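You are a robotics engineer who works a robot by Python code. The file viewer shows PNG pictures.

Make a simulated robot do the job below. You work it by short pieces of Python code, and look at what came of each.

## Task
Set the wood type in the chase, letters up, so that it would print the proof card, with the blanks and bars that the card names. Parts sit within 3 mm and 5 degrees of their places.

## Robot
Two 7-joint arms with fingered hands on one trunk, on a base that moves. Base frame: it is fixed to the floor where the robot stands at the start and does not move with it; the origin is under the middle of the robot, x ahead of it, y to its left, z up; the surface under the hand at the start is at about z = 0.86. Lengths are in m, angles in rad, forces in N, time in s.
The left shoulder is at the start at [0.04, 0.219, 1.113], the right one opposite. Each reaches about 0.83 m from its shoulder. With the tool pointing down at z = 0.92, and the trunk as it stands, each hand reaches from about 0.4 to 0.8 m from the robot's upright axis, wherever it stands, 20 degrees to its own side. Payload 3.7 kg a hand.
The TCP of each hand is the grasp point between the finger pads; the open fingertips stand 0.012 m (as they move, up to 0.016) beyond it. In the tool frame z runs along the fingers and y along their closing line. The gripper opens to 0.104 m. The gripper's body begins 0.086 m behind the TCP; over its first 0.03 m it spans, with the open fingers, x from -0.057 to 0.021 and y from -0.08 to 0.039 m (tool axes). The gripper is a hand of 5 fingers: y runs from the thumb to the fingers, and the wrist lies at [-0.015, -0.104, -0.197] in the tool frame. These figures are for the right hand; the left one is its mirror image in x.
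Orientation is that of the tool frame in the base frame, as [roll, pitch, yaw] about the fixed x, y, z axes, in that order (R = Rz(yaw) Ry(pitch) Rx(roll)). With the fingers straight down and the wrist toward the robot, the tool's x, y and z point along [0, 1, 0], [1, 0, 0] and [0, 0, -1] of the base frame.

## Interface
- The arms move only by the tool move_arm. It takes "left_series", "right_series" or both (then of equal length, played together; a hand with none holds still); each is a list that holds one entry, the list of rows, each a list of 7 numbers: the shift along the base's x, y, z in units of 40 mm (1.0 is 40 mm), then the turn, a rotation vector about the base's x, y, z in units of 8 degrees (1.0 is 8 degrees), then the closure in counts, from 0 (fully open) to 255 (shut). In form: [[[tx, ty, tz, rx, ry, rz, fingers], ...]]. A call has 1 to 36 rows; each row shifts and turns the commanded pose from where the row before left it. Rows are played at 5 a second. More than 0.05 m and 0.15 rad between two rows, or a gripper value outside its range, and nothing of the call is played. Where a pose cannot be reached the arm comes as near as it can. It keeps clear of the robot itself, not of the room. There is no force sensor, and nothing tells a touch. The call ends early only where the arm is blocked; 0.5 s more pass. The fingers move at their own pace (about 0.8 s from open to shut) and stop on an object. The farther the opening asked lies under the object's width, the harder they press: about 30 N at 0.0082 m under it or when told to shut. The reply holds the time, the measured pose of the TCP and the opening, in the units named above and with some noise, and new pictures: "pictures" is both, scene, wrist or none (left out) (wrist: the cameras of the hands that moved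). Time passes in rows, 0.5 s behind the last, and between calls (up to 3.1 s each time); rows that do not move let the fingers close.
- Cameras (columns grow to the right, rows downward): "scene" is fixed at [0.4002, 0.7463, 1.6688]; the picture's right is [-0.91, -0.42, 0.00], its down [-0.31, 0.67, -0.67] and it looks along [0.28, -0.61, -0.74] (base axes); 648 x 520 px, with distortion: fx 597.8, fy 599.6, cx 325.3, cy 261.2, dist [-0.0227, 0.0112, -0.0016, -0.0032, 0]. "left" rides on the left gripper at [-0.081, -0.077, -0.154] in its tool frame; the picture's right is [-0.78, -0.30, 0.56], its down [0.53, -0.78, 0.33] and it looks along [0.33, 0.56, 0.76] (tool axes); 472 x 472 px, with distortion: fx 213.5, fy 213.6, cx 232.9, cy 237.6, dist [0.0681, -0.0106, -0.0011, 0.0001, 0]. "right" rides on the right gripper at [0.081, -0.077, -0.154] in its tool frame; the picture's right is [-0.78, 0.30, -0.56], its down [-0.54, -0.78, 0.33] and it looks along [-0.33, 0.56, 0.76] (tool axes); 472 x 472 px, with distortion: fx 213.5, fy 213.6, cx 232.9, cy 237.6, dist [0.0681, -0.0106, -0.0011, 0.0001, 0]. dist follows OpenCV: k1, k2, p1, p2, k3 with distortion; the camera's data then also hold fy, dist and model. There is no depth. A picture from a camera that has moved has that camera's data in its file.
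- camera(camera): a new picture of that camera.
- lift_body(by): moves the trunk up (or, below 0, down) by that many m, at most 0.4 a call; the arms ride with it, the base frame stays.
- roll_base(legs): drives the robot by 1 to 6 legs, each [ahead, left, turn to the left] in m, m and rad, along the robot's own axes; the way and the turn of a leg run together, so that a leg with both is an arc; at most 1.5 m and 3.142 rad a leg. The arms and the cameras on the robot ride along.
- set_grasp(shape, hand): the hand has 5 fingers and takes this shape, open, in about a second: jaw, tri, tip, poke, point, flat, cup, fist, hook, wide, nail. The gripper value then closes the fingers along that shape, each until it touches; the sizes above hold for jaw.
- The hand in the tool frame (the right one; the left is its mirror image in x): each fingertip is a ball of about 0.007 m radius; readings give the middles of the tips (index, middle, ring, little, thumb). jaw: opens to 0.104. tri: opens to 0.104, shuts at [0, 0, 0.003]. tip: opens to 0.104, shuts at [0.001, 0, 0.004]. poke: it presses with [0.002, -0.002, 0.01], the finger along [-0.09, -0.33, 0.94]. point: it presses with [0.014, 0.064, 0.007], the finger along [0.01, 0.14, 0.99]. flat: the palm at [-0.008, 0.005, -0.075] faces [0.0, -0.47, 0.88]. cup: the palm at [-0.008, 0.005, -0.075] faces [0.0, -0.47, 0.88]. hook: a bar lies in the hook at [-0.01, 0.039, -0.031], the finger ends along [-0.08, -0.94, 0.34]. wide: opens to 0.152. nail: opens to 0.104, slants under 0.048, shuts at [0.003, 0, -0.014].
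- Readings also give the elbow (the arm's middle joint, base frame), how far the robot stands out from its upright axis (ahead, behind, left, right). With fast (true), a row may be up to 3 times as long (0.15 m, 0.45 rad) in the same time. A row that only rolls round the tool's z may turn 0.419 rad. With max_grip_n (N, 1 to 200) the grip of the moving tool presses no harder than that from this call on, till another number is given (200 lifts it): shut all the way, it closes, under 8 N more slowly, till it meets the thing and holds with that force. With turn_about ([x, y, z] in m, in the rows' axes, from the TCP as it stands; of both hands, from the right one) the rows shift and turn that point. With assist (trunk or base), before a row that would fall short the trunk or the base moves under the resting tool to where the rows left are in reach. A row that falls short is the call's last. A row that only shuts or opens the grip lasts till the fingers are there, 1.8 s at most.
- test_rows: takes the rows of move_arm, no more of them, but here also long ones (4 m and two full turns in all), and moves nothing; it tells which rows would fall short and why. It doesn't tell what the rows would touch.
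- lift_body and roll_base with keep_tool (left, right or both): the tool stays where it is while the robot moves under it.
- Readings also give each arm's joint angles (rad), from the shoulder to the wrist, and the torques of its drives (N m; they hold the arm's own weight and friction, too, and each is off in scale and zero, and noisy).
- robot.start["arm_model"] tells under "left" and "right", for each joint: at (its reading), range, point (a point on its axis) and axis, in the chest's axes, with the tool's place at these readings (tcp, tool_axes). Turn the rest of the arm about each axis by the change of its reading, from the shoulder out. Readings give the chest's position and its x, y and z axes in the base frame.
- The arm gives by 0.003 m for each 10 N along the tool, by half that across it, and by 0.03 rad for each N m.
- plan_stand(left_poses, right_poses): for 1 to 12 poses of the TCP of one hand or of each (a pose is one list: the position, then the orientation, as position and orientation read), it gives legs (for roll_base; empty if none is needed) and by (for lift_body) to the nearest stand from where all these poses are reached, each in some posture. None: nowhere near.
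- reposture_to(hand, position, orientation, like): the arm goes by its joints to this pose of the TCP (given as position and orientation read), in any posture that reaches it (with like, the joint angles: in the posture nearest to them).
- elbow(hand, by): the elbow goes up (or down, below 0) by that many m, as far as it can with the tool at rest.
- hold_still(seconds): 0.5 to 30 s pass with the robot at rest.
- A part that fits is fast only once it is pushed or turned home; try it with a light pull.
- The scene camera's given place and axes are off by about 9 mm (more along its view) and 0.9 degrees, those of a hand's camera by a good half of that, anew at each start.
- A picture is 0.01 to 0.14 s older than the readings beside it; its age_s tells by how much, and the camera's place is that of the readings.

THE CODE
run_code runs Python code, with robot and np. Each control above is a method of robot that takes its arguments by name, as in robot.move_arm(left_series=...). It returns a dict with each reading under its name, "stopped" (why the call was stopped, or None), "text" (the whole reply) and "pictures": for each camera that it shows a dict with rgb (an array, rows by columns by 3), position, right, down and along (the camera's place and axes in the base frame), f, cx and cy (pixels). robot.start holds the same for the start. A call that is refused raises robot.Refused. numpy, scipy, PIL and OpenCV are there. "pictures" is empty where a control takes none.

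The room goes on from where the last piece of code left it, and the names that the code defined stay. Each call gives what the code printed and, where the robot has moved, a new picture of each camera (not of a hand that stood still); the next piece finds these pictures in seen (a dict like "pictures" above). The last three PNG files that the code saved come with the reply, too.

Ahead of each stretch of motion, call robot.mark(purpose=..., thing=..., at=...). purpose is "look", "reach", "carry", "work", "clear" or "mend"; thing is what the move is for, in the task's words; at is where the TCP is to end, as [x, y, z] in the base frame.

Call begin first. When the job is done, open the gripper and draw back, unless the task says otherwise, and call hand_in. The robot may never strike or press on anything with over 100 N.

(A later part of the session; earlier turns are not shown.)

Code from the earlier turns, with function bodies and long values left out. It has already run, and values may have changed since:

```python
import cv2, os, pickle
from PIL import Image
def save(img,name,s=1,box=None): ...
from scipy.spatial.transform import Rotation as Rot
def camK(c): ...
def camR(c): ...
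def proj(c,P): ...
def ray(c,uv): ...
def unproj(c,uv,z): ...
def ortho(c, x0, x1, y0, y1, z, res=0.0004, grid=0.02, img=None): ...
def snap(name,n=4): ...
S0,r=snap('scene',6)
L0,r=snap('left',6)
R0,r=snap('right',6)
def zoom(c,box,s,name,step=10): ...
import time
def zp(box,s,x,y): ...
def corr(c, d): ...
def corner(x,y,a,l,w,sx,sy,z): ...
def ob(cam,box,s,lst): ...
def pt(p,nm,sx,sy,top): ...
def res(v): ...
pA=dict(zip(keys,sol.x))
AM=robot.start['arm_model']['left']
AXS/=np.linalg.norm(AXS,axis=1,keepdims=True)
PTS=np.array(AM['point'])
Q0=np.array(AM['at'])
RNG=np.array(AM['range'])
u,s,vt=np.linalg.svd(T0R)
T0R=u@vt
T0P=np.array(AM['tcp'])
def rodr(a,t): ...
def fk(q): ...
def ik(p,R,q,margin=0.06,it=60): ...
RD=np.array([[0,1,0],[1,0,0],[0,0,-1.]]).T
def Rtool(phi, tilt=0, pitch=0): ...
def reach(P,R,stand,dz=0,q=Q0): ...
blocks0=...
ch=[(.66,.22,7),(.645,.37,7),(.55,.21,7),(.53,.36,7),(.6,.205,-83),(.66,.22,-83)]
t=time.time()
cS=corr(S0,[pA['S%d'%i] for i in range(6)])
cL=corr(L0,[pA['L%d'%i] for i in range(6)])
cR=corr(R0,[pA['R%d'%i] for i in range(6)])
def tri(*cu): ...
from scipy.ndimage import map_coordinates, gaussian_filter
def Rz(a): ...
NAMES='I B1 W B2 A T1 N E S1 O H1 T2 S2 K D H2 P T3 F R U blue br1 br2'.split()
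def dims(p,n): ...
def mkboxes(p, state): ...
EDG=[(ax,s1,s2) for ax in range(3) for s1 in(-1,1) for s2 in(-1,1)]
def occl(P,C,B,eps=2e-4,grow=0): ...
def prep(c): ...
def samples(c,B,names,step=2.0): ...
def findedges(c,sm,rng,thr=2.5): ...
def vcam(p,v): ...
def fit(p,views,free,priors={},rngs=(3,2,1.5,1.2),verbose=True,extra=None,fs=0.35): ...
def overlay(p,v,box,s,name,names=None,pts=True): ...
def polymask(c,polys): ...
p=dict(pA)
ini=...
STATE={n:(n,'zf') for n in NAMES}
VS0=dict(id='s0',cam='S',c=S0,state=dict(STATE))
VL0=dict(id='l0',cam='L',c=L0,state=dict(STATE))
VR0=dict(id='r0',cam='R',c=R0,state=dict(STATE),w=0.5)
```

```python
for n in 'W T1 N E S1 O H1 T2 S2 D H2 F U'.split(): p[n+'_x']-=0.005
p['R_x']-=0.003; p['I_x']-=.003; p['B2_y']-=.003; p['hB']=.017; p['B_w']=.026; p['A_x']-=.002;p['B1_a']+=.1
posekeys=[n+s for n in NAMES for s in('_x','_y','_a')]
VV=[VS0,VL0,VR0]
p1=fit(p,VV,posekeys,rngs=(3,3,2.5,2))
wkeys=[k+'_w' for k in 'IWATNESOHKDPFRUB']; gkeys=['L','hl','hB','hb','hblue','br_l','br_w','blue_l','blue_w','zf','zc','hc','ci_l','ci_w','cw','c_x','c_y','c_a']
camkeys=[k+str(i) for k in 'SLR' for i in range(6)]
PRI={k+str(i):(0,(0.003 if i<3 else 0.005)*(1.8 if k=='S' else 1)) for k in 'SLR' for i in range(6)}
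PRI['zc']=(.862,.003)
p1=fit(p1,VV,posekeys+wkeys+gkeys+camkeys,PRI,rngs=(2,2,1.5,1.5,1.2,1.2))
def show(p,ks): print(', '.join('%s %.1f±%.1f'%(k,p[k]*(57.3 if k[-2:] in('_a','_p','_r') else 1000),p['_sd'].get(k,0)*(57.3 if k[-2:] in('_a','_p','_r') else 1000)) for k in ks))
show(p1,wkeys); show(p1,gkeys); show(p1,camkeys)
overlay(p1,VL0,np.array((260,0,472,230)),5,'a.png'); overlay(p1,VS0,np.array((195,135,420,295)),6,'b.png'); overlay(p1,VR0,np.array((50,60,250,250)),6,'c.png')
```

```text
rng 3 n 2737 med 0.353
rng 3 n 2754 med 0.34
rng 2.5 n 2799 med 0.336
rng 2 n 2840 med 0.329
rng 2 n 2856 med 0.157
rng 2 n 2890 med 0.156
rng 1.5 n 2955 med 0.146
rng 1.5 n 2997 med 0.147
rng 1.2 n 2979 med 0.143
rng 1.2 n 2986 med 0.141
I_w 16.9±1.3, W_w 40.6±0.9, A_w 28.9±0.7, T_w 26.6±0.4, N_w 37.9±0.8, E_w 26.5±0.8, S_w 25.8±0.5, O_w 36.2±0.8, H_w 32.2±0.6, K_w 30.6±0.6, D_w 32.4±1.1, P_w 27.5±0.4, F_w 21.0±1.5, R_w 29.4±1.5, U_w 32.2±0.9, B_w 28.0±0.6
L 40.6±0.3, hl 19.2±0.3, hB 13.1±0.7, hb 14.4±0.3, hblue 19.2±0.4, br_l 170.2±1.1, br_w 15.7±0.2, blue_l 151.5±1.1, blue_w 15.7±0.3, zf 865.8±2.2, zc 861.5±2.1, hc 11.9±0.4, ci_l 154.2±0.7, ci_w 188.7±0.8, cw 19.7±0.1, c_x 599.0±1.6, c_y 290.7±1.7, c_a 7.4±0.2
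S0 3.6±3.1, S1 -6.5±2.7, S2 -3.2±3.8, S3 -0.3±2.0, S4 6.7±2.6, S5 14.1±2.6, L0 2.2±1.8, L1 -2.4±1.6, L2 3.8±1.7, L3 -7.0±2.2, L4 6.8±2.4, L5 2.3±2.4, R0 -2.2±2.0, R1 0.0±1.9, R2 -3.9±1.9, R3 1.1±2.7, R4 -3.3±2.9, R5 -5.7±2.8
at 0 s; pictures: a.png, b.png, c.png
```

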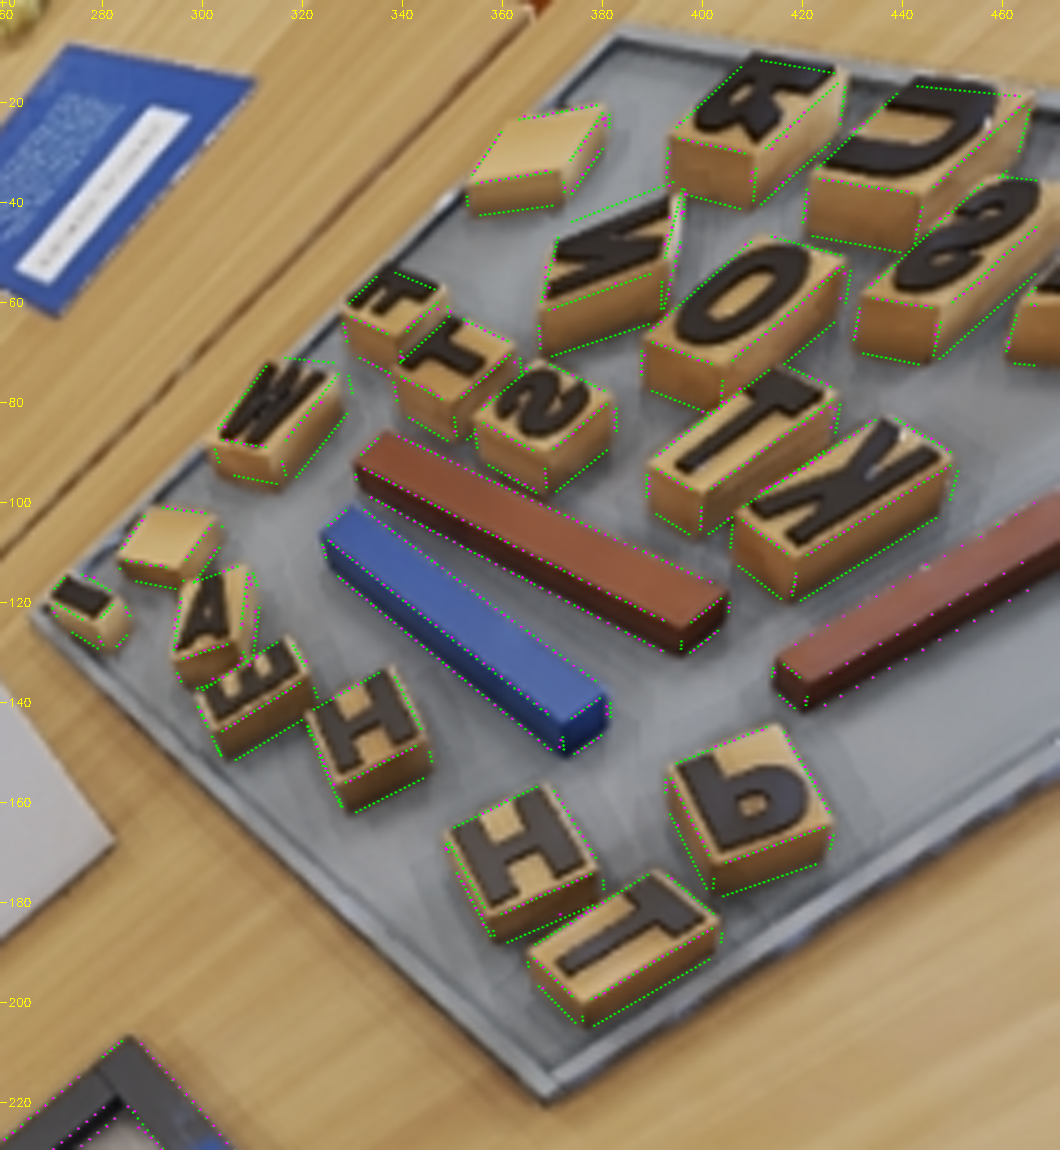

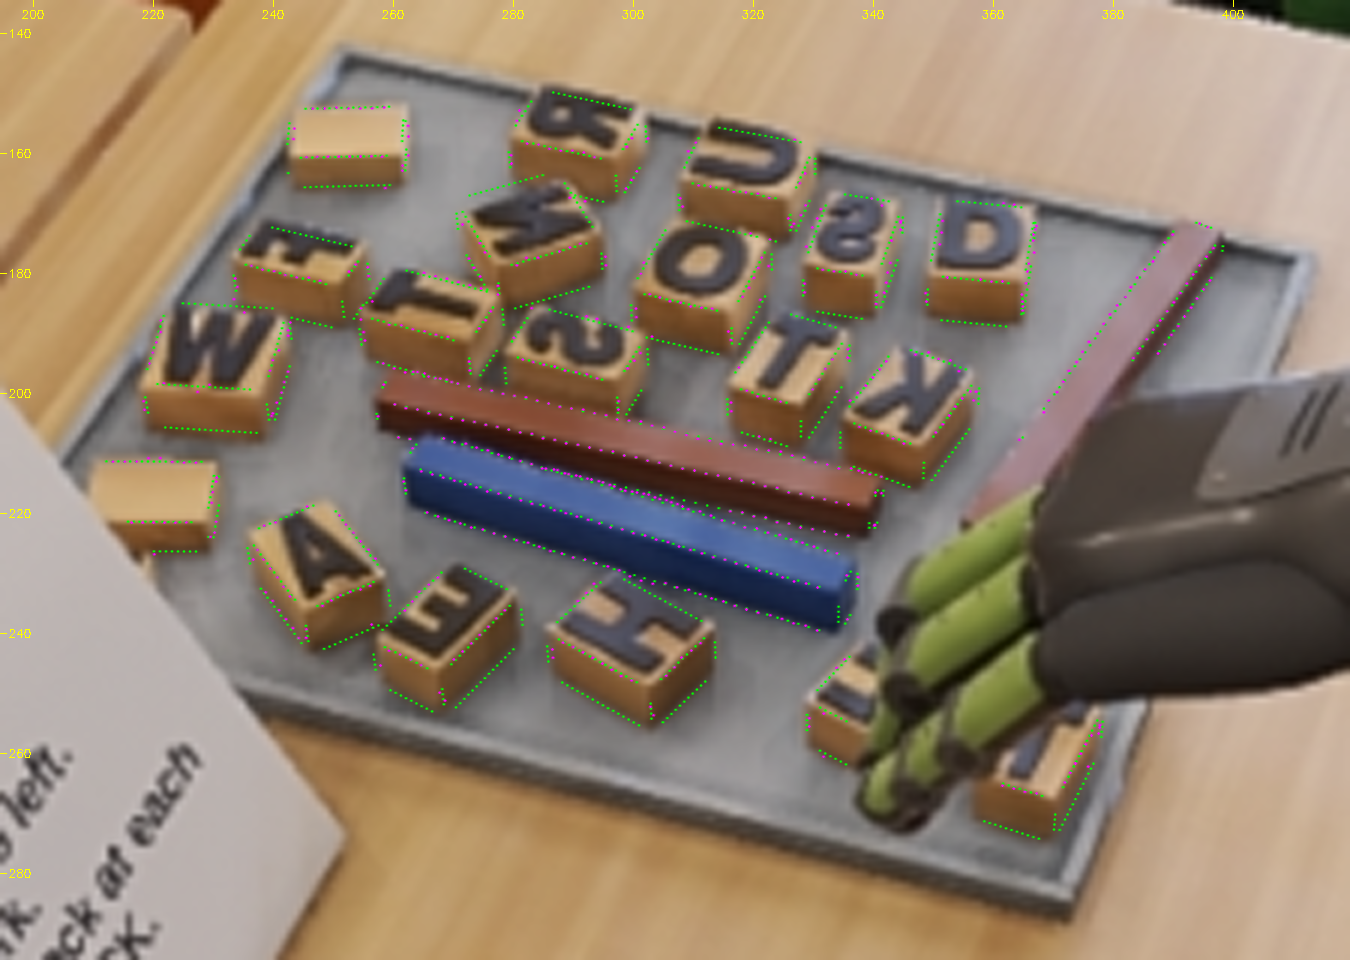

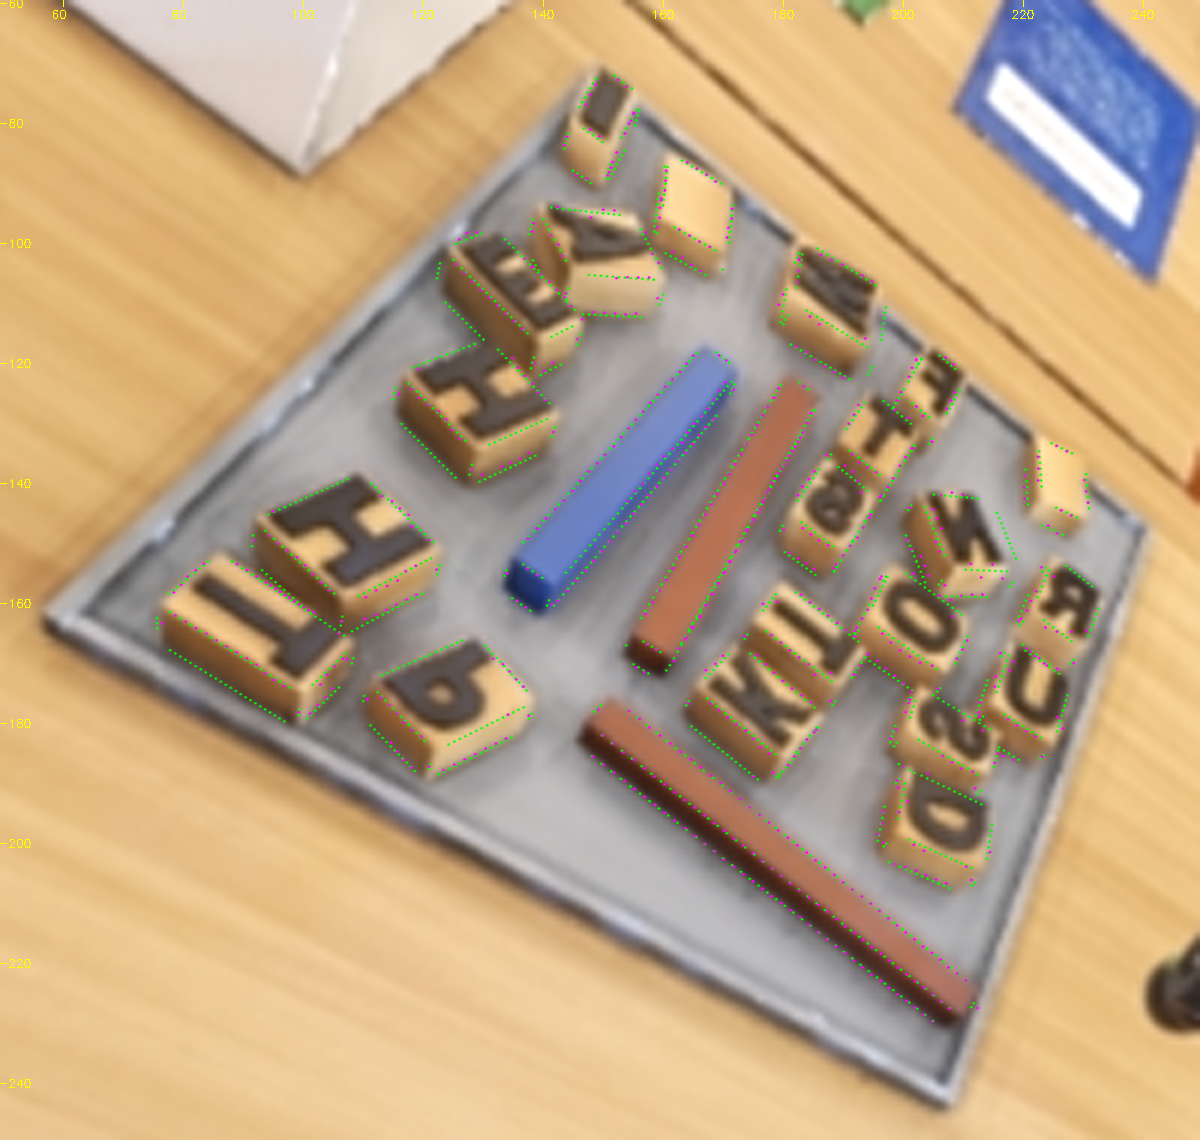

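```python
p1['N_w']=.033
def wristdist(P,R,stand,dz):
    Rb=Rz(np.radians(stand[2])); sh=np.array([stand[0],stand[1],1.1187+dz])+Rb@PTS[1]
    w=np.array(P)+R@(T0R.T@(PTS[6]-T0P)); return np.linalg.norm(w-sh)
print('wrist in tool',T0R.T@(PTS[6]-T0P),T0R.T@(PTS[5]-T0P),T0R.T@AXS[6])
picks={n:(p1[n+'_x'],p1[n+'_y'],np.degrees(p1[n+'_a'])) for n in NAMES[:18]}
picks['blue']=(.784,.01,-89); picks['br1']=(.8,-.024,-84); picks['br2']=(.67,-.116,-5); picks['P2']=picks['P'][:2]+(-200,)
for n,v in picks.items(): print(n,np.round(v,3),end='; ')
print()
def bestik(P,R,stand,dz):
    best=None
    for q0 in [Q0,[0.9,1.0,-1.2,1.5,1.4,-1.2,0.5],[0.3,0.6,-0.3,1.9,0.6,-1.2,0.],[1.2,1.2,-1.9,1.5,2.0,-1.2,1.5]]:
        for j7 in (0,2,-2):
            q=np.array(q0,float); q[6]=np.clip(q[6]+j7,-2.9,2.9)
            q,e=reach(P,R,stand,dz,q)
            if e<1e-3: return q
    return None
t=time.time()
for stand in [(.125,-.12,-30),(.125,-.17,-30),(.125,-.2,-40)]:
    print(stand)
    for k,(x,y,a) in [(k,picks[k]) for k in 'I B1 W B2 N E O P P2 T3'.split()]+[('c%d'%i,c) for i,c in enumerate(ch[:5])]:
        ok=None
        for tl in (0,10,20,30):
            q=bestik([x,y,.885],Rtool(a,tl),stand,.08)
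            if q is not None: ok=tl;break
        print('  ',k,ok,round(wristdist([x,y,.885],Rtool(a,ok or 0),stand,.08),3),None if q is None else q.round(2), None if q is None else (fk(q)[3][3][2]+1.1987).round(2))
print(time.time()-t)
```

```text
wrist in tool [ 0.01498717 -0.07127969 -0.15330388] [ 0.01496643 -0.10440164 -0.19718743] [ 2.93133456e-06 -6.01821258e-01 -7.98630812e-01]
I [ 0.93   0.103 11.578]; B1 [ 0.931  0.06  23.284]; W [ 9.4200e-01 -5.0000e-03 -7.1161e+01]; B2 [ 0.962 -0.129 26.114]; A [  0.864   0.069 -33.834]; T1 [ 0.887 -0.051  2.478]; N [  0.877  -0.105 -41.931]; E [ 8.1300e-01  7.7000e-02 -9.9564e+01]; S1 [ 0.833 -0.053  2.662]; O [  0.812  -0.107 -85.238]; H1 [  0.759   0.059 -12.673]; T2 [ 7.6500e-01 -7.6000e-02 -8.9863e+01]; S2 [  0.771  -0.143 -79.889]; K [ 7.2100e-01 -7.5000e-02 -9.4255e+01]; D [  0.729  -0.157 -74.706]; H2 [  0.674   0.052 -11.48 ]; P [6.47000e-01 2.00000e-03 1.62989e+02]; T3 [ 6.2700e-01  5.1000e-02 -8.9581e+01]; blue [ 7.84e-01  1.00e-02 -8.90e+01]; br1 [ 8.0e-01 -2.4e-02 -8.4e+01]; br2 [ 0.67  -0.116 -5.   ]; P2 [ 6.47e-01  2.00e-03 -2.00e+02]; 
(0.125, -0.12, -30)
   I 0 0.609 [ 0.94  0.92 -0.7   0.9   0.71 -1.05  0.63] 1.09
   B1 0 0.609 [ 1.01  0.8  -0.77  0.88  0.54 -1.18  0.93] 1.08
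   W 20 0.632 [ 1.12  0.74 -0.72  0.53  1.44 -0.97 -1.34] 1.1
   B2 None 0.67 None None
   N 0 0.592 [ 0.99  0.74 -0.76  1.    1.11 -1.01 -0.18] 1.07
   E 0 0.597 [ 1.04  0.9  -0.64  0.54  1.62 -1.63 -1.7 ] 1.1
   O 0 0.578 [ 0.98  0.76 -0.71  0.95  1.53 -1.29 -1.03] 1.07
   P 0 0.474 [ 1.23  0.98 -1.42  1.4   1.8  -1.93 -2.46] 1.13
   P2 0 0.473 [ 1.27  0.97 -1.47  1.4   1.8  -1.93 -2.5 ] 1.14
   T3 0 0.408 [ 0.4   1.65 -0.84  1.84  2.2  -0.77 -1.21] 1.21
   c0 0 0.394 [ 0.68  1.96 -1.38  2.06  0.63 -0.57  1.51] 1.27
   c1 0 0.47 [ 0.58  2.07 -1.57  1.7   1.41 -0.04  0.69] 1.3
   c2 0 0.306 [ 0.95  2.18 -1.78  2.39  0.29 -0.65  1.68] 1.28
   c3 0 0.397 [ 1.08  2.38 -1.94  2.    1.04 -0.17  0.73] 1.29
   c4 0 0.433 [ 1.12  1.92 -1.67  1.69  2.44 -0.93 -1.63] 1.23
(0.125, -0.17, -30)
   I 0 0.615 [ 0.92  0.98 -0.67  0.84  0.79 -0.99  0.52] 1.09
   B1 0 0.61 [ 0.97  0.88 -0.72  0.87  0.59 -1.14  0.85] 1.09
   W 20 0.634 [ 1.12  0.79 -0.68  0.45  1.5  -1.02 -1.47] 1.1
   B2 None 0.657 None None
   N 0 0.586 [ 0.93  0.84 -0.71  1.03  1.19 -1.01 -0.26] 1.07
   E 0 0.607 [ 1.19  0.87 -0.68  0.21  1.54 -1.69 -1.94] 1.13
   O 0 0.573 [ 0.93  0.85 -0.67  0.97  1.58 -1.32 -1.1 ] 1.07
   P 0 0.468 [ 1.26  1.1  -1.48  1.43  1.8  -1.91 -2.55] 1.14
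   P2 0 0.466 [ 1.32  1.1  -1.58  1.44  1.81 -1.89 -2.59] 1.15
   T3 0 0.42 [ 0.66  1.73 -1.15  1.78  2.35 -0.82 -1.43] 1.22
   c0 0 0.418 [ 0.79  2.01 -1.51  1.95  0.75 -0.43  1.32] 1.28
   c1 0 0.505 [ 1.17  2.09 -1.84  1.51  1.91 -0.33 -0.1 ] 1.24
   c2 0 0.336 [ 1.09  2.29 -1.88  2.27  0.47 -0.49  1.38] 1.28
   c3 0 0.438 [ 0.62  2.24 -1.91  1.82  1.32  0.26  0.67] 1.34
   c4 0 0.461 [ 1.24  1.94 -1.76  1.54  2.46 -1.06 -1.75] 1.22
(0.125, -0.2, -40)
   I 0 0.602 [ 0.62  1.36 -0.74  0.96  1.14 -0.82  0.6 ] 1.14
   B1 0 0.591 [ 0.65  1.25 -0.64  1.04  0.82 -1.05  0.94] 1.11
   W 20 0.615 [ 0.8   1.15 -0.62  0.7   1.77 -0.97 -1.44] 1.11
   B2 0 0.619 [ 1.07  0.77 -0.77  0.74  0.47 -1.23  1.07] 1.09
   N 0 0.558 [ 0.62  1.21 -0.6   1.21  1.42 -0.89 -0.23] 1.1
   E 0 0.598 [ 0.96  1.25 -1.    0.42  2.11 -1.63 -1.96] 1.13
   O 0 0.545 [ 0.59  1.21 -0.52  1.15  1.83 -1.21 -1.13] 1.1
   P 0 0.441 [ 0.56  1.42 -0.78  1.58  1.76 -1.92 -2.59] 1.15
   P2 0 0.439 [ 0.61  1.42 -0.84  1.59  1.74 -1.92 -2.63] 1.15
   T3 0 0.417 [ 1.22  2.01 -1.76  1.77  2.4  -0.9  -1.59] 1.23
   c0 0 0.433 [ 1.05  2.25 -1.86  1.87  0.94 -0.28  1.03] 1.28
   c1 0 0.535 [ 1.51  2.34 -1.97  1.33  2.   -0.53 -0.42] 1.2
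   c2 0 0.361 [ 1.02  2.51 -2.04  2.15  0.2  -0.22  1.64] 1.31
   c3 0 0.477 [ 0.63  2.23 -2.28  1.62  1.28  0.59  0.83] 1.33
   c4 0 0.48 [ 1.57  2.22 -1.94  1.42  2.3  -1.28 -1.79] 1.18
18.04348111152649
at 0 s; pictures: none, as the robot has not moved
```

```python
robot.mark(purpose="reach",thing="wood type letter D",at=[0.729,-0.157,0.885])
r=robot.roll_base(legs=[[0,0,-0.611],[0.182,-0.043,0]])
print(r['text'])
```

```text
t: 3.9
left_position: [0.6899, -0.2381, 1.1042]
left_orientation: [-3.14, -0.002, 0.961]
left_gripper_width: 0.1035
left_shape: jaw
left_fingertips: [[-0.006, 0.0588, 0.003], [0.0107, 0.0589, 0.0046], [0.0285, 0.0606, -0.0004], [0.0423, 0.0569, -0.0194], [-0.0002, -0.0588, 0.0017]]
left_joint angles: [1.431, 0.74, -0.712, 1.763, 1.051, -1.895, 0.688]
left_joint torques: [11.92, 0.07, 7.23, -0.54, -0.52, 0.6, 0.03]
left_elbow: [0.598, 0.0451, 1.0948]
right_position: [0.4023, -0.541, 1.1324]
right_orientation: [-3.14, 0.001, 0.961]
right_gripper_width: 0.1036
right_shape: jaw
right_fingertips: [[0.0059, 0.0577, 0.0027], [-0.011, 0.0585, 0.0048], [-0.0286, 0.059, -0.0007], [-0.0429, 0.0566, -0.0192], [-0.0004, -0.0589, 0.002]]
right_joint angles: [1.649, 0.689, -0.895, 1.941, -1.895, 1.972, -2.105]
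right_joint torques: [14.51, 0.91, 7.32, -2.58, -0.54, -0.38, 0.03]
right_elbow: [0.1282, -0.6406, 1.1451]
trunk travel left (down, up): [-0.35, 0.121]
robot x, y, heading: [0.1202, -0.1435, -0.611]
stands out: [0.598, 0.373, 0.503, 0.484]
chest position: [0.1262, -0.1394, 1.1177]
chest axes: [[0.8193, -0.5734, -0.0025], [0.5734, 0.8193, -0.0002], [0.0022, -0.0012, 1.0]]
at 4 s; pictures: scene, right, left
```

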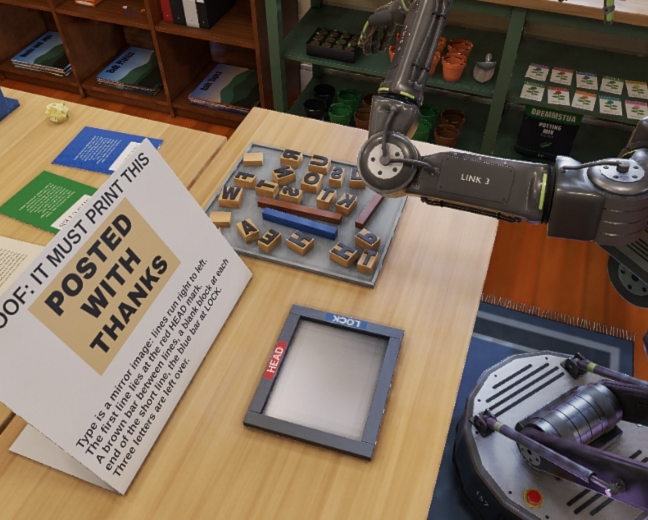

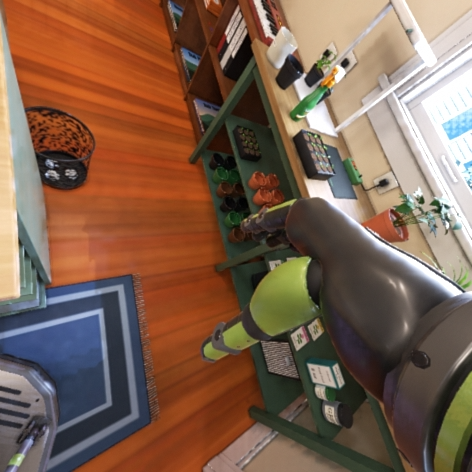

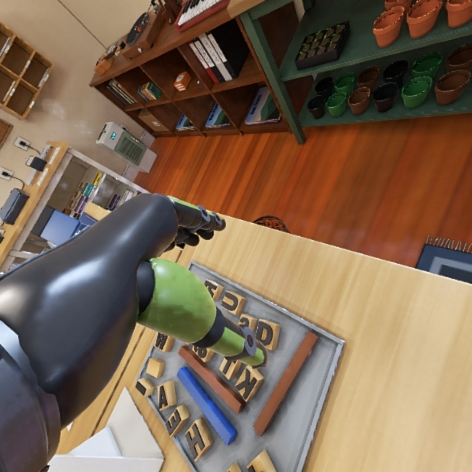

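```python
S1v,_=snap('scene',4); L1v,_=snap('left',4)
S1v['mask']=polymask(S1v,[[(146,134),(256,273),(124,498),(0,400),(0,290)],[(352,150),(358,185),(385,202),(420,202),(648,260),(648,0),(360,0)]])
L1v['mask']=polymask(L1v,[[(185,190),(228,215),(228,236),(190,262),(245,320),(272,345),(270,372),(235,365),(190,345),(140,330),(150,340),(70,430),(50,472),(0,472),(0,250)]])
VS1=dict(id='s1',cam='S',c=S1v,state=dict(STATE)); VL1=dict(id='l1',cam='L',c=L1v,state=dict(STATE))
def addview(p,v,sp=0.0004,sr=0.0015):
    ks=[v['id']+'_d%d'%i for i in range(6)]
    for i,k in enumerate(ks): p.setdefault(k,0.); PRI[k]=(0,sp if i<3 else sr)
    return ks
dk=addview(p1,VL0)+addview(p1,VL1)
VS0['w']=VS1['w']=0.5
VV=[VS0,VS1,VL0,VR0,VL1]
p2=fit(p1,VV,posekeys+wkeys+gkeys+camkeys+dk,PRI,rngs=(3,2,2,1.5,1.2))
show(p2,wkeys); show(p2,gkeys); show(p2,camkeys); show(p2,dk)
overlay(p2,VL1,np.array((125,255,355,472)),5,'a.png')
r=robot.set_grasp(shape='tip',hand='left'); print(r['text'])
```

```text
rng 3 n 4512 med 0.165
rng 2 n 4616 med 0.159
rng 2 n 4645 med 0.159
rng 1.5 n 4659 med 0.153
rng 1.2 n 4614 med 0.149
I_w 16.2±1.2, W_w 40.7±0.8, A_w 28.8±0.6, T_w 26.5±0.4, N_w 37.6±0.8, E_w 26.1±0.6, S_w 25.9±0.5, O_w 35.9±0.8, H_w 32.1±0.5, K_w 30.6±0.5, D_w 32.7±1.0, P_w 27.5±0.4, F_w 20.9±1.5, R_w 30.7±0.8, U_w 34.3±0.7, B_w 28.1±0.5
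L 40.6±0.2, hl 19.6±0.3, hB 13.6±0.5, hb 14.1±0.2, hblue 18.9±0.3, br_l 170.3±0.7, br_w 15.8±0.1, blue_l 151.7±0.8, blue_w 15.6±0.2, zf 865.4±1.9, zc 861.1±1.8, hc 11.9±0.4, ci_l 154.3±0.5, ci_w 188.8±0.6, cw 19.7±0.1, c_x 598.7±1.5, c_y 290.6±1.5, c_a 7.4±0.1
S0 2.2±2.7, S1 -4.1±2.4, S2 -2.6±2.9, S3 1.9±1.8, S4 8.4±2.2, S5 13.8±1.9, L0 1.7±1.5, L1 -2.0±1.3, L2 3.5±1.6, L3 -5.9±1.8, L4 7.8±1.9, L5 1.9±1.8, R0 -1.5±1.8, R1 0.5±1.6, R2 -4.4±1.7, R3 0.4±2.5, R4 -3.7±2.7, R5 -5.7±2.2
l0_d0 0.1±0.4, l0_d1 -0.0±0.4, l0_d2 0.1±0.4, l0_d3 -0.9±1.3, l0_d4 0.6±1.3, l0_d5 0.4±1.3, l1_d0 -0.0±0.4, l1_d1 0.0±0.4, l1_d2 -0.0±0.4, l1_d3 0.4±1.4, l1_d4 0.1±1.3, l1_d5 -0.2±1.3
t: 4.8
left_position: [0.6897, -0.2378, 1.1045]
left_orientation: [3.141, -0.002, 0.961]
left_gripper_width: 0.1034
left_shape: tip
left_fingertips: [[-0.0013, 0.0577, 0.0028], [0.0096, -0.0038, -0.0424], [0.025, -0.0073, -0.0506], [0.036, -0.0086, -0.0554], [-0.0002, -0.0588, 0.0017]]
left_joint angles: [1.431, 0.74, -0.712, 1.761, 1.051, -1.894, 0.688]
left_joint torques: [12.47, -0.27, 6.39, -0.99, -0.63, 0.64, -0.06]
left_elbow: [0.598, 0.0451, 1.0948]
right_position: [0.402, -0.541, 1.1327]
right_orientation: [-3.14, 0.0, 0.959]
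right_gripper_width: 0.1036
right_shape: jaw
right_fingertips: [[0.0059, 0.0577, 0.0027], [-0.011, 0.0585, 0.0048], [-0.0286, 0.059, -0.0007], [-0.0429, 0.0566, -0.0192], [-0.0004, -0.0589, 0.002]]
right_joint angles: [1.649, 0.689, -0.895, 1.939, -1.895, 1.972, -2.107]
right_joint torques: [14.12, 0.69, 6.86, -3.17, -0.6, -0.47, 0.01]
right_elbow: [0.1282, -0.6406, 1.1451]
trunk travel left (down, up): [-0.35, 0.121]
robot x, y, heading: [0.1202, -0.1434, -0.611]
stands out: [0.588, 0.373, 0.503, 0.485]
chest position: [0.1258, -0.1391, 1.1177]
chest axes: [[0.8193, -0.5733, -0.0021], [0.5733, 0.8193, -0.0002], [0.0019, -0.001, 1.0]]
at 5 s; pictures: scene, a.png
```

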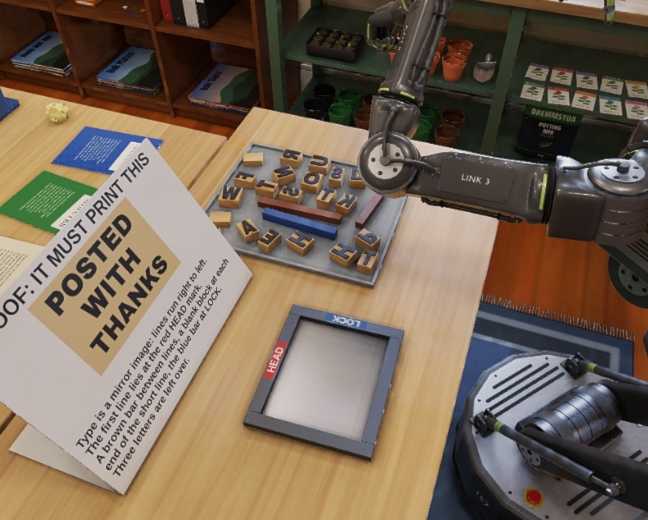

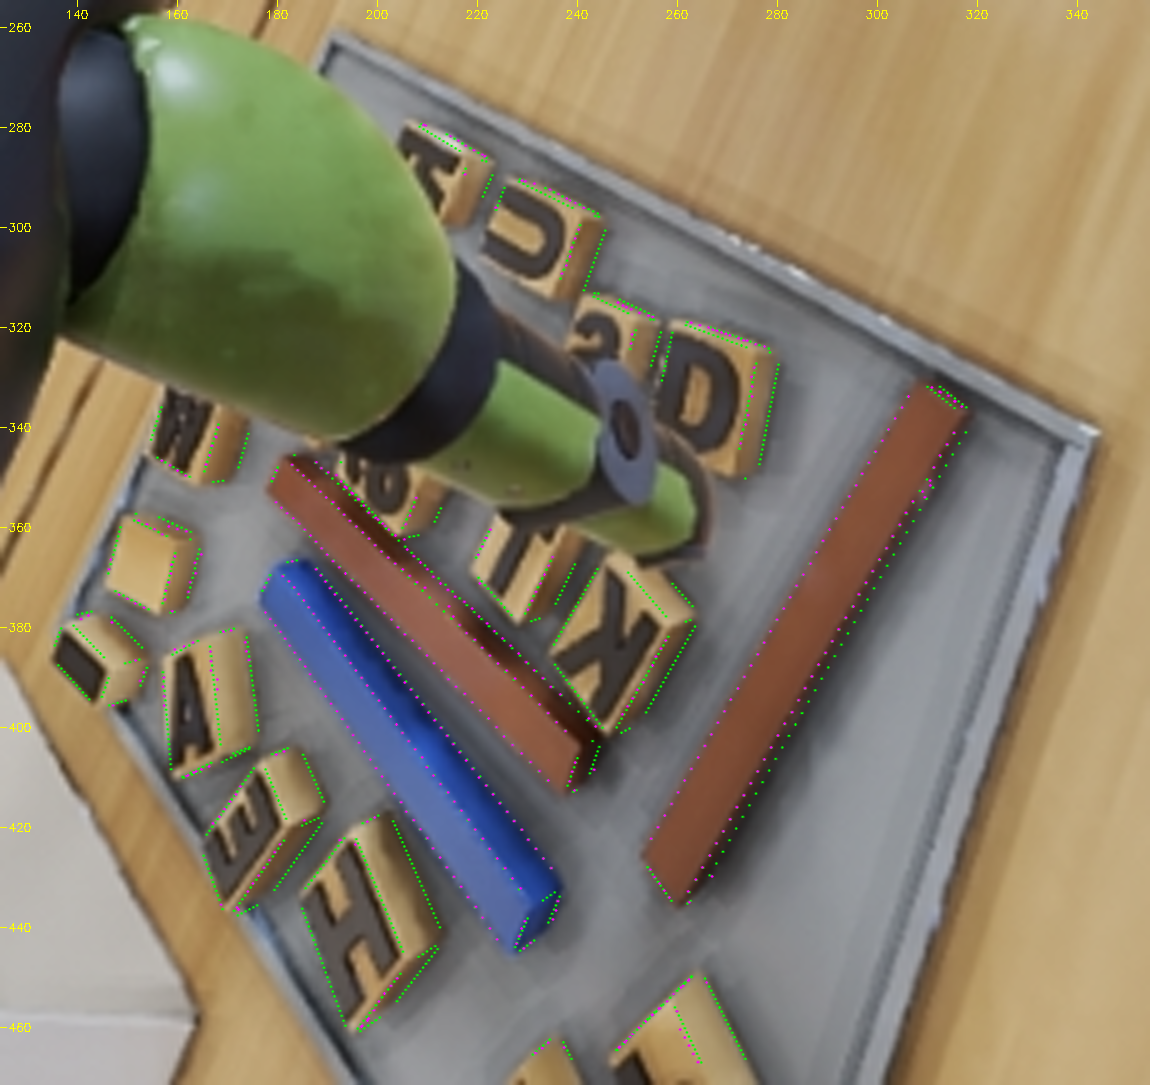

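```python
def findedges(c,sm,rng,thr=2.5):
    ts=np.arange(-rng-2,rng+2.01,0.25); im=c['sm']
    pr=0
    for o in(-0.7,0,0.7):
        Q=sm['uv'][:,None]+sm['nr'][:,None]*ts[None,:,None]+o*sm['t'][:,None]
        pr=pr+np.stack([map_coordinates(im[...,i],[Q[...,1],Q[...,0]],order=1,mode='nearest') for i in range(3)],-1)/3
    g=np.linalg.norm(pr[:,4:]-pr[:,:-4],axis=2); tt=ts[2:-2]
    pk=np.zeros_like(g,bool); pk[:,1:-1]=(g[:,1:-1]>=g[:,:-2])&(g[:,1:-1]>g[:,2:])
    sc=np.where(pk&(np.abs(tt)<=rng),np.sqrt(g)*np.exp(-.5*(tt/(rng*0.7))**2),0); i=sc.argmax(1); a=np.arange(len(i)); i=np.clip(i,3,len(tt)-4)
    ok=(sc.max(1)>0)&(g[a,i]>thr)
    y0,y1,y2=g[a,i-2],g[a,i],g[a,i+2]; off=tt[i]+np.clip(0.25*(y0-y2)/(y0-2*y1+y2-1e-9),-.4,.4)
    ch=np.hypot(pr[...,1],pr[...,2]); dark=(pr[...,0]<38)&(ch<13)
    near=np.abs(ts[None]-off[:,None])<=1.6
    wood=np.array([n[0] not in'wbB' for n in sm['nm']],bool)&(sm['S'][:,2]>0.99)
    ok&=~(wood&(dark&near).any(1))
    r={k:v[ok] for k,v in sm.items()}; r['q']=(sm['uv']+sm['nr']*off[:,None])[ok]; r['off']=off[ok]; return r
def Rmeas(r): return Rot.from_euler('xyz',r['left_orientation']).as_matrix()
CMD=dict(p=np.array(r['left_position'],float),a=np.array([np.degrees(r['left_orientation'][2])-90,0,0.]),g=0.)
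LAST=r
def cnt(w): return float(np.clip(255*(1-w/0.104),0,255))
def spline(pts,rad=0.03,n=400):
    # polyline of 6-vectors with rounded corners
    pts=[np.array(q,float) for q in pts]; out=[pts[0]]
    for i in range(1,len(pts)-1):
        a,b,c=pts[i-1],pts[i],pts[i+1]; la=np.linalg.norm((b-a)[:3])+1e-9; lc=np.linalg.norm((c-b)[:3])+1e-9
        rr=rad[i-1] if np.ndim(rad) else rad
        s=b+(a-b)*min(0.5,rr/la); e=b+(c-b)*min(0.5,rr/lc)
        for t in np.linspace(0,1,20): out.append((1-t)**2*s+2*t*(1-t)*b+t*t*e)
    out.append(pts[-1]); out=np.array(out)
    fine=[out[0]]
    for a,b in zip(out[:-1],out[1:]):
        m=max(1,int(max(np.linalg.norm((b-a)[:3])/0.001,np.linalg.norm((b-a)[3:])/0.3)))
        fine+= [a+(b-a)*(k+1)/m for k in range(m)]
    return np.array(fine)
def timeit(path,vmax=0.044,wmax=8.0,acc=0.3,v0=0.12,v1=0.1):
    d=np.diff(path,axis=0); ds=np.maximum(np.linalg.norm(d[:,:3],axis=1)/vmax,np.linalg.norm(d[:,3:],axis=1)/wmax); s=np.r_[0,np.cumsum(ds)]
    sm=(s[1:]+s[:-1])/2; v=np.minimum(1,np.minimum(np.sqrt(v0**2+2*acc*sm),np.sqrt(v1**2+2*acc*(s[-1]-sm))))
    t=np.r_[0,np.cumsum(ds/v)]; n=max(1,int(np.ceil(t[-1]))); tt=np.linspace(0,t[-1],n+1)[1:]
    return np.stack([np.interp(tt,t,path[:,i]) for i in range(6)],1)
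def cur(): return np.r_[CMD['p'],CMD['a']]
def W6(p,phi,tilt=0,pitch=0): return np.r_[p,phi,tilt,pitch].astype(float)
def mkrows(poses,grips):
    rows=[]; a=cur()
    for b,g in zip(poses,grips):
        rv=Rot.from_matrix(Rtool(*b[3:])@Rtool(*a[3:]).T).as_rotvec()
        rows.append([float(x) for x in np.r_[(b[:3]-a[:3])/0.04,rv/np.radians(8),g]]); a=b
    return rows
def status(r):
    R=Rmeas(r); e=Rot.from_matrix(R@Rtool(*CMD['a']).T).as_rotvec()
    print('t',r['t'],'stop',r['stopped'],'pos',r['left_position'],'err mm',((np.array(r['left_position'])-CMD['p'])*1000).round(1),'deg',np.degrees(e).round(2),'w',r['left_gripper_width'],'tips',r['left_fingertips'][0],r['left_fingertips'][4],'q',r['left_joint angles'],'elb',r['left_elbow'],'chest z',r['chest position'][2])
def test(poses,grips=None):
    rows=mkrows(poses,grips if grips is not None else [CMD['g']]*len(poses)); return robot.test_rows(left_series=[rows])
def play(poses,grips=None,**kw):
    global LAST
    poses=np.atleast_2d(poses)
    if grips is None: grips=[CMD['g']]*len(poses)
    if np.ndim(grips)==0: grips=[grips]*len(poses)
    r=robot.move_arm(left_series=[mkrows(poses,grips)],**kw); LAST=r
    CMD['p']=poses[-1][:3].copy(); CMD['a']=poses[-1][3:].copy(); CMD['g']=float(grips[-1]); status(r)
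    if r['stopped']: print(r['text']); raise RuntimeError('stopped')
    return r
p=p2
h=W6([p['D_x'],p['D_y'],0.915],np.degrees(p['D_a']))
path=timeit(spline([cur(),h+[0,0,0.04,0,0,0],h]))
print(len(path)); print(test(path)['text'])
h2=W6([.645,.36,.91],7.4)
print(test([h,h2])['text'])
for n,tl in [('W',20),('I',0),('B2',10),('E',0),('B1',0)]:
    print(n,test([W6([.7,0,.93],0),W6([p[n+'_x'],p[n+'_y'],.884],np.degrees(p[n+'_a']),tl)])['text'])
print('P',test([W6([.65,0,.93],-90),W6([p['P_x'],p['P_y'],.884],-197)])['text'])
print('c',test([W6([.65,0.2,.93],7),W6([.55,.22,.884],7),W6([.53,.36,.884],7)])['text'])
```

```text
9
every row is in reach
left fingertips at the last pose, as now bent (base frame): [[0.742, -0.214, 0.912], [0.736, -0.151, 0.958], [0.75, -0.143, 0.965], [0.76, -0.139, 0.97], [0.712, -0.101, 0.913]]
every row is in reach
left fingertips at the last pose, as now bent (base frame): [[0.702, 0.366, 0.907], [0.64, 0.368, 0.953], [0.634, 0.384, 0.96], [0.631, 0.394, 0.965], [0.586, 0.352, 0.908]]
W every row is in reach
left fingertips at the last pose, as now bent (base frame): [[0.958, -0.059, 0.881], [0.933, -0.001, 0.927], [0.944, 0.006, 0.939], [0.952, 0.01, 0.948], [0.924, 0.053, 0.882]]
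I every row is in reach
left fingertips at the last pose, as now bent (base frame): [[0.985, 0.115, 0.881], [0.923, 0.111, 0.927], [0.915, 0.126, 0.934], [0.912, 0.136, 0.939], [0.871, 0.09, 0.882]]
B2 left hand would fall short: row 2 (row 2: the arm is stretched; short by 0.017 m and 0.035 rad; no clear posture reaches the last pose from here; it does with the base 0.1 m ahead and 0.0 to the left; it does with the tool turned by [-0.175, -0.489, -0.07] rad about the base axes; with assist the robot looks for a place from which the rows are in reach)
left fingertips at the last pose, as now bent (base frame): [[1.013, -0.105, 0.881], [0.957, -0.13, 0.928], [0.947, -0.118, 0.937], [0.942, -0.11, 0.944], [0.907, -0.154, 0.882]]
E every row is in reach
left fingertips at the last pose, as now bent (base frame): [[0.801, 0.02, 0.881], [0.822, 0.079, 0.927], [0.839, 0.08, 0.934], [0.85, 0.079, 0.939], [0.823, 0.135, 0.882]]
B1 every row is in reach
left fingertips at the last pose, as now bent (base frame): [[0.984, 0.08, 0.881], [0.923, 0.066, 0.927], [0.913, 0.08, 0.934], [0.908, 0.089, 0.939], [0.875, 0.037, 0.882]]
P every row is in reach
left fingertips at the last pose, as now bent (base frame): [[0.591, 0.02, 0.881], [0.647, -0.008, 0.927], [0.646, -0.025, 0.934], [0.644, -0.035, 0.939], [0.702, -0.016, 0.882]]
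c every row is in reach
left fingertips at the last pose, as now bent (base frame): [[0.587, 0.366, 0.881], [0.525, 0.368, 0.927], [0.519, 0.384, 0.934], [0.516, 0.395, 0.939], [0.471, 0.353, 0.882]]
at 5 s; pictures: scene
```

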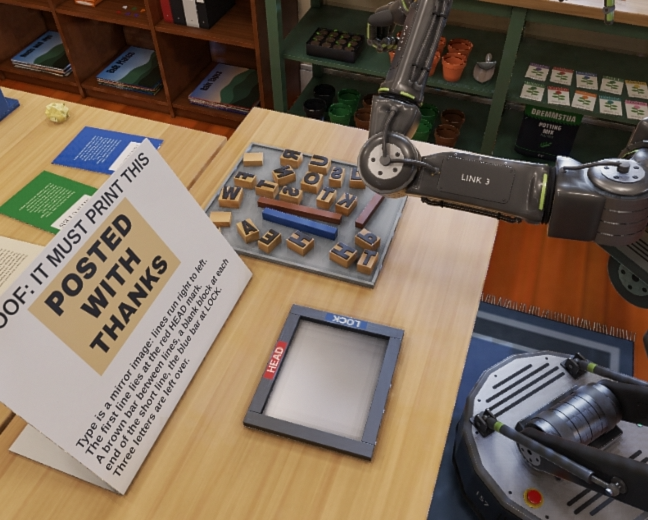

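```python
robot.mark(purpose="reach",thing="wood type letter D",at=[p['D_x'],p['D_y'],0.884])
h=W6([p['D_x'],p['D_y'],0.912],np.degrees(p['D_a']))
path=timeit(spline([cur(),h+[0,0,0.04,0,0,0],h]))
g=np.minimum(1,np.arange(1,len(path)+1)/(len(path)-3))*cnt(0.05)
r=play(path,g)
L2v,_=snap('left',4); save(L2v['rgb'],'a.png',2)
print(r['left_orientation'],L2v['position'])
```

```text
t 7.1 stop None pos [0.7275, -0.1578, 0.9121] err mm [-0.8 -0.1  0.1] deg [0.04 0.19 0.06] w 0.049 tips [-0.0004, 0.0315, 0.004] [0.0001, -0.0332, 0.0027] q [0.878, 1.121, -0.674, 1.682, 1.496, -1.229, -0.3] elb [0.5448, 0.1758, 1.0303] chest z 1.1193
[-3.14, 0.003, 0.272] [ 0.6295 -0.1048  1.0655]
at 7 s; pictures: scene, left, a.png
```

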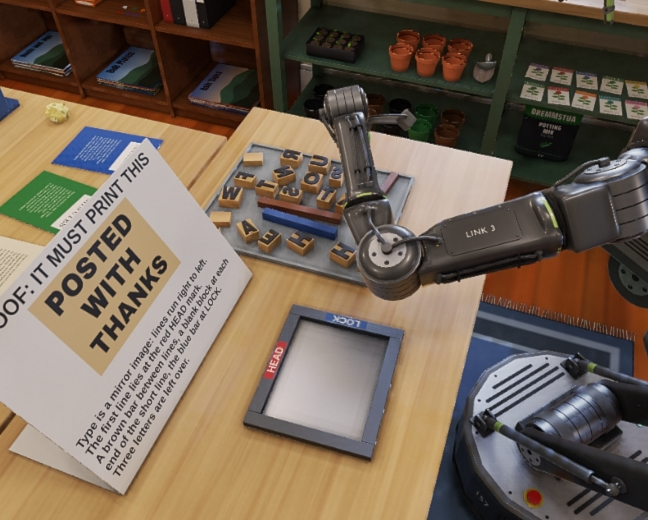

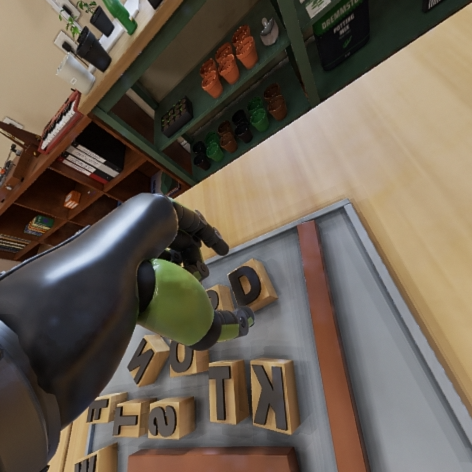

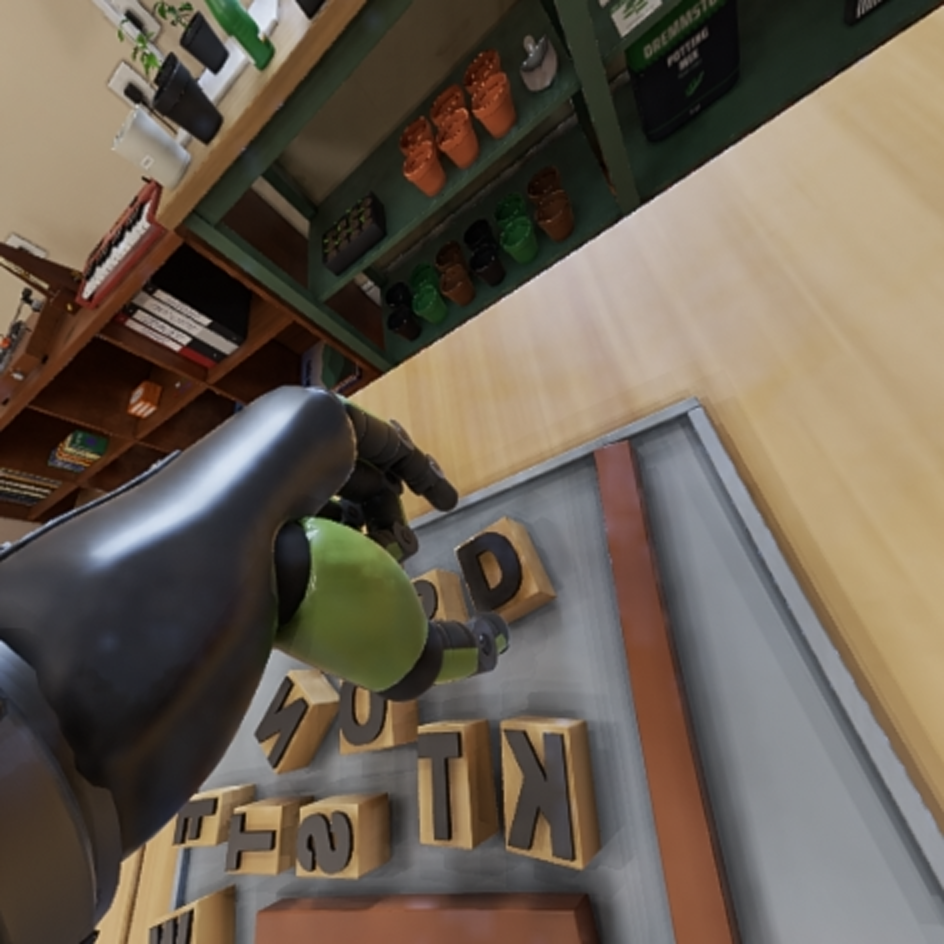

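```python
for ph in(-172.6,):
    print(test([W6([.728,-.158,.93],-75),W6([.66,.1,.95],-120),W6([.642,.365,.93],ph),W6([.642,.365,.884],ph)])['text'])
print(test([W6([.728,-.158,.93],15),W6([.728,-.158,.884],105)])['text'])
HANDPOLY=[(0,268),(85,226),(130,195),(160,190),(205,212),(232,245),(230,258),(212,262),(212,285),(216,305),(250,303),(258,320),(248,338),(218,344),(205,353),(180,345),(140,327),(100,395),(62,432),(55,472),(0,472)]
L2v['mask']=polymask(L2v,[HANDPOLY])
VL2=dict(id='l2',cam='L',c=L2v,state=dict(STATE))
dk+=addview(p,VL2)
VV=[VS0,VS1,VL0,VR0,VL1,VL2]
p['N_w']=.033
p3=fit(p,VV,posekeys+wkeys+gkeys+camkeys+dk,PRI,rngs=(4,3,2,2,1.5,1.2))
show(p3,wkeys); show(p3,gkeys); show(p3,camkeys); show(p3,dk)
overlay(p3,VL2,np.array((70,230,370,472)),4,'a.png')
def tipsworld(r):
    return np.array(r['left_position'])+np.array(r['left_fingertips'])@Rmeas(r).T
def drawtips(o,c,r,box,s):
    for P in tipsworld(r)[[0,4]]:
        uv=proj(c,P); d=np.linalg.norm(P-c['position']); e=np.cross(P-c['position'],[0,0,1.]); e/=np.linalg.norm(e); f=np.cross(e,(P-c['position'])/d)
        for t in np.linspace(0,6.28,40):
            q=proj(c,P+0.007*(np.cos(t)*e+np.sin(t)*f)); cv2.circle(o,tuple(np.round((q-box[:2]+.5)*s).astype(int).tolist()),1,(255,0,0),-1)
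    return o
box=np.array((190,215,290,345)); o=overlay(p3,VL2,box,8,None); save(drawtips(o,vcam(p3,VL2),LAST,box,8),'b.png')
```

```text
left hand would fall short: row 3, 4 (row 3: joint 6, 7 at its end (1 is at the shoulder); short by 0.047 m and 0.175 rad; another posture of the arm reaches the last pose; with assist the robot looks for a place from which the rows are in reach)
left fingertips at the last pose, as now bent (base frame): [[0.61, 0.361, 0.88], [0.647, 0.357, 0.931], [0.652, 0.341, 0.939], [0.654, 0.329, 0.946], [0.674, 0.369, 0.881]]
every row is in reach
left fingertips at the last pose, as now bent (base frame): [[0.719, -0.127, 0.88], [0.72, -0.164, 0.931], [0.705, -0.171, 0.939], [0.694, -0.175, 0.946], [0.736, -0.19, 0.881]]
rng 4 n 5807 med 0.221
rng 3 n 5930 med 0.185
rng 2 n 6091 med 0.176
rng 2 n 6133 med 0.178
rng 1.5 n 6170 med 0.175
rng 1.2 n 6111 med 0.171
I_w 14.3±1.0, W_w 42.0±0.8, A_w 28.1±0.6, T_w 26.2±0.2, N_w 40.1±0.4, E_w 25.6±0.6, S_w 25.2±0.2, O_w 35.2±0.7, H_w 32.3±0.4, K_w 29.9±0.4, D_w 33.0±0.6, P_w 27.1±0.4, F_w 22.6±0.3, R_w 31.1±0.6, U_w 34.1±0.5, B_w 28.0±0.5
L 40.0±0.1, hl 19.5±0.1, hB 14.0±0.4, hb 14.2±0.2, hblue 19.0±0.2, br_l 170.1±0.5, br_w 15.7±0.1, blue_l 151.6±0.8, blue_w 15.6±0.2, zf 865.0±1.8, zc 861.3±1.8, hc 11.9±0.4, ci_l 154.2±0.4, ci_w 188.7±0.5, cw 19.7±0.1, c_x 597.3±0.9, c_y 292.6±1.0, c_a 7.4±0.1
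S0 4.8±2.3, S1 -4.9±2.1, S2 -4.4±2.7, S3 -0.8±1.6, S4 6.0±2.1, S5 13.1±1.7, L0 1.0±1.1, L1 -0.7±0.9, L2 3.6±1.4, L3 -8.5±1.5, L4 7.0±1.6, L5 1.9±1.7, R0 -2.4±1.6, R1 0.5±1.3, R2 -4.4±1.6, R3 1.7±2.4, R4 -6.8±2.6, R5 -6.5±2.0
l0_d0 0.0±0.4, l0_d1 -0.1±0.4, l0_d2 0.1±0.4, l0_d3 -0.3±1.2, l0_d4 0.4±1.2, l0_d5 0.5±1.1, l1_d0 0.2±0.4, l1_d1 0.0±0.4, l1_d2 0.0±0.4, l1_d3 0.0±1.2, l1_d4 1.3±1.1, l1_d5 -1.0±1.1, l2_d0 -0.2±0.4, l2_d1 0.0±0.4, l2_d2 -0.0±0.4, l2_d3 -0.5±1.3, l2_d4 -1.1±1.2, l2_d5 0.7±1.1
at 7 s; pictures: scene, a.png, b.png
```

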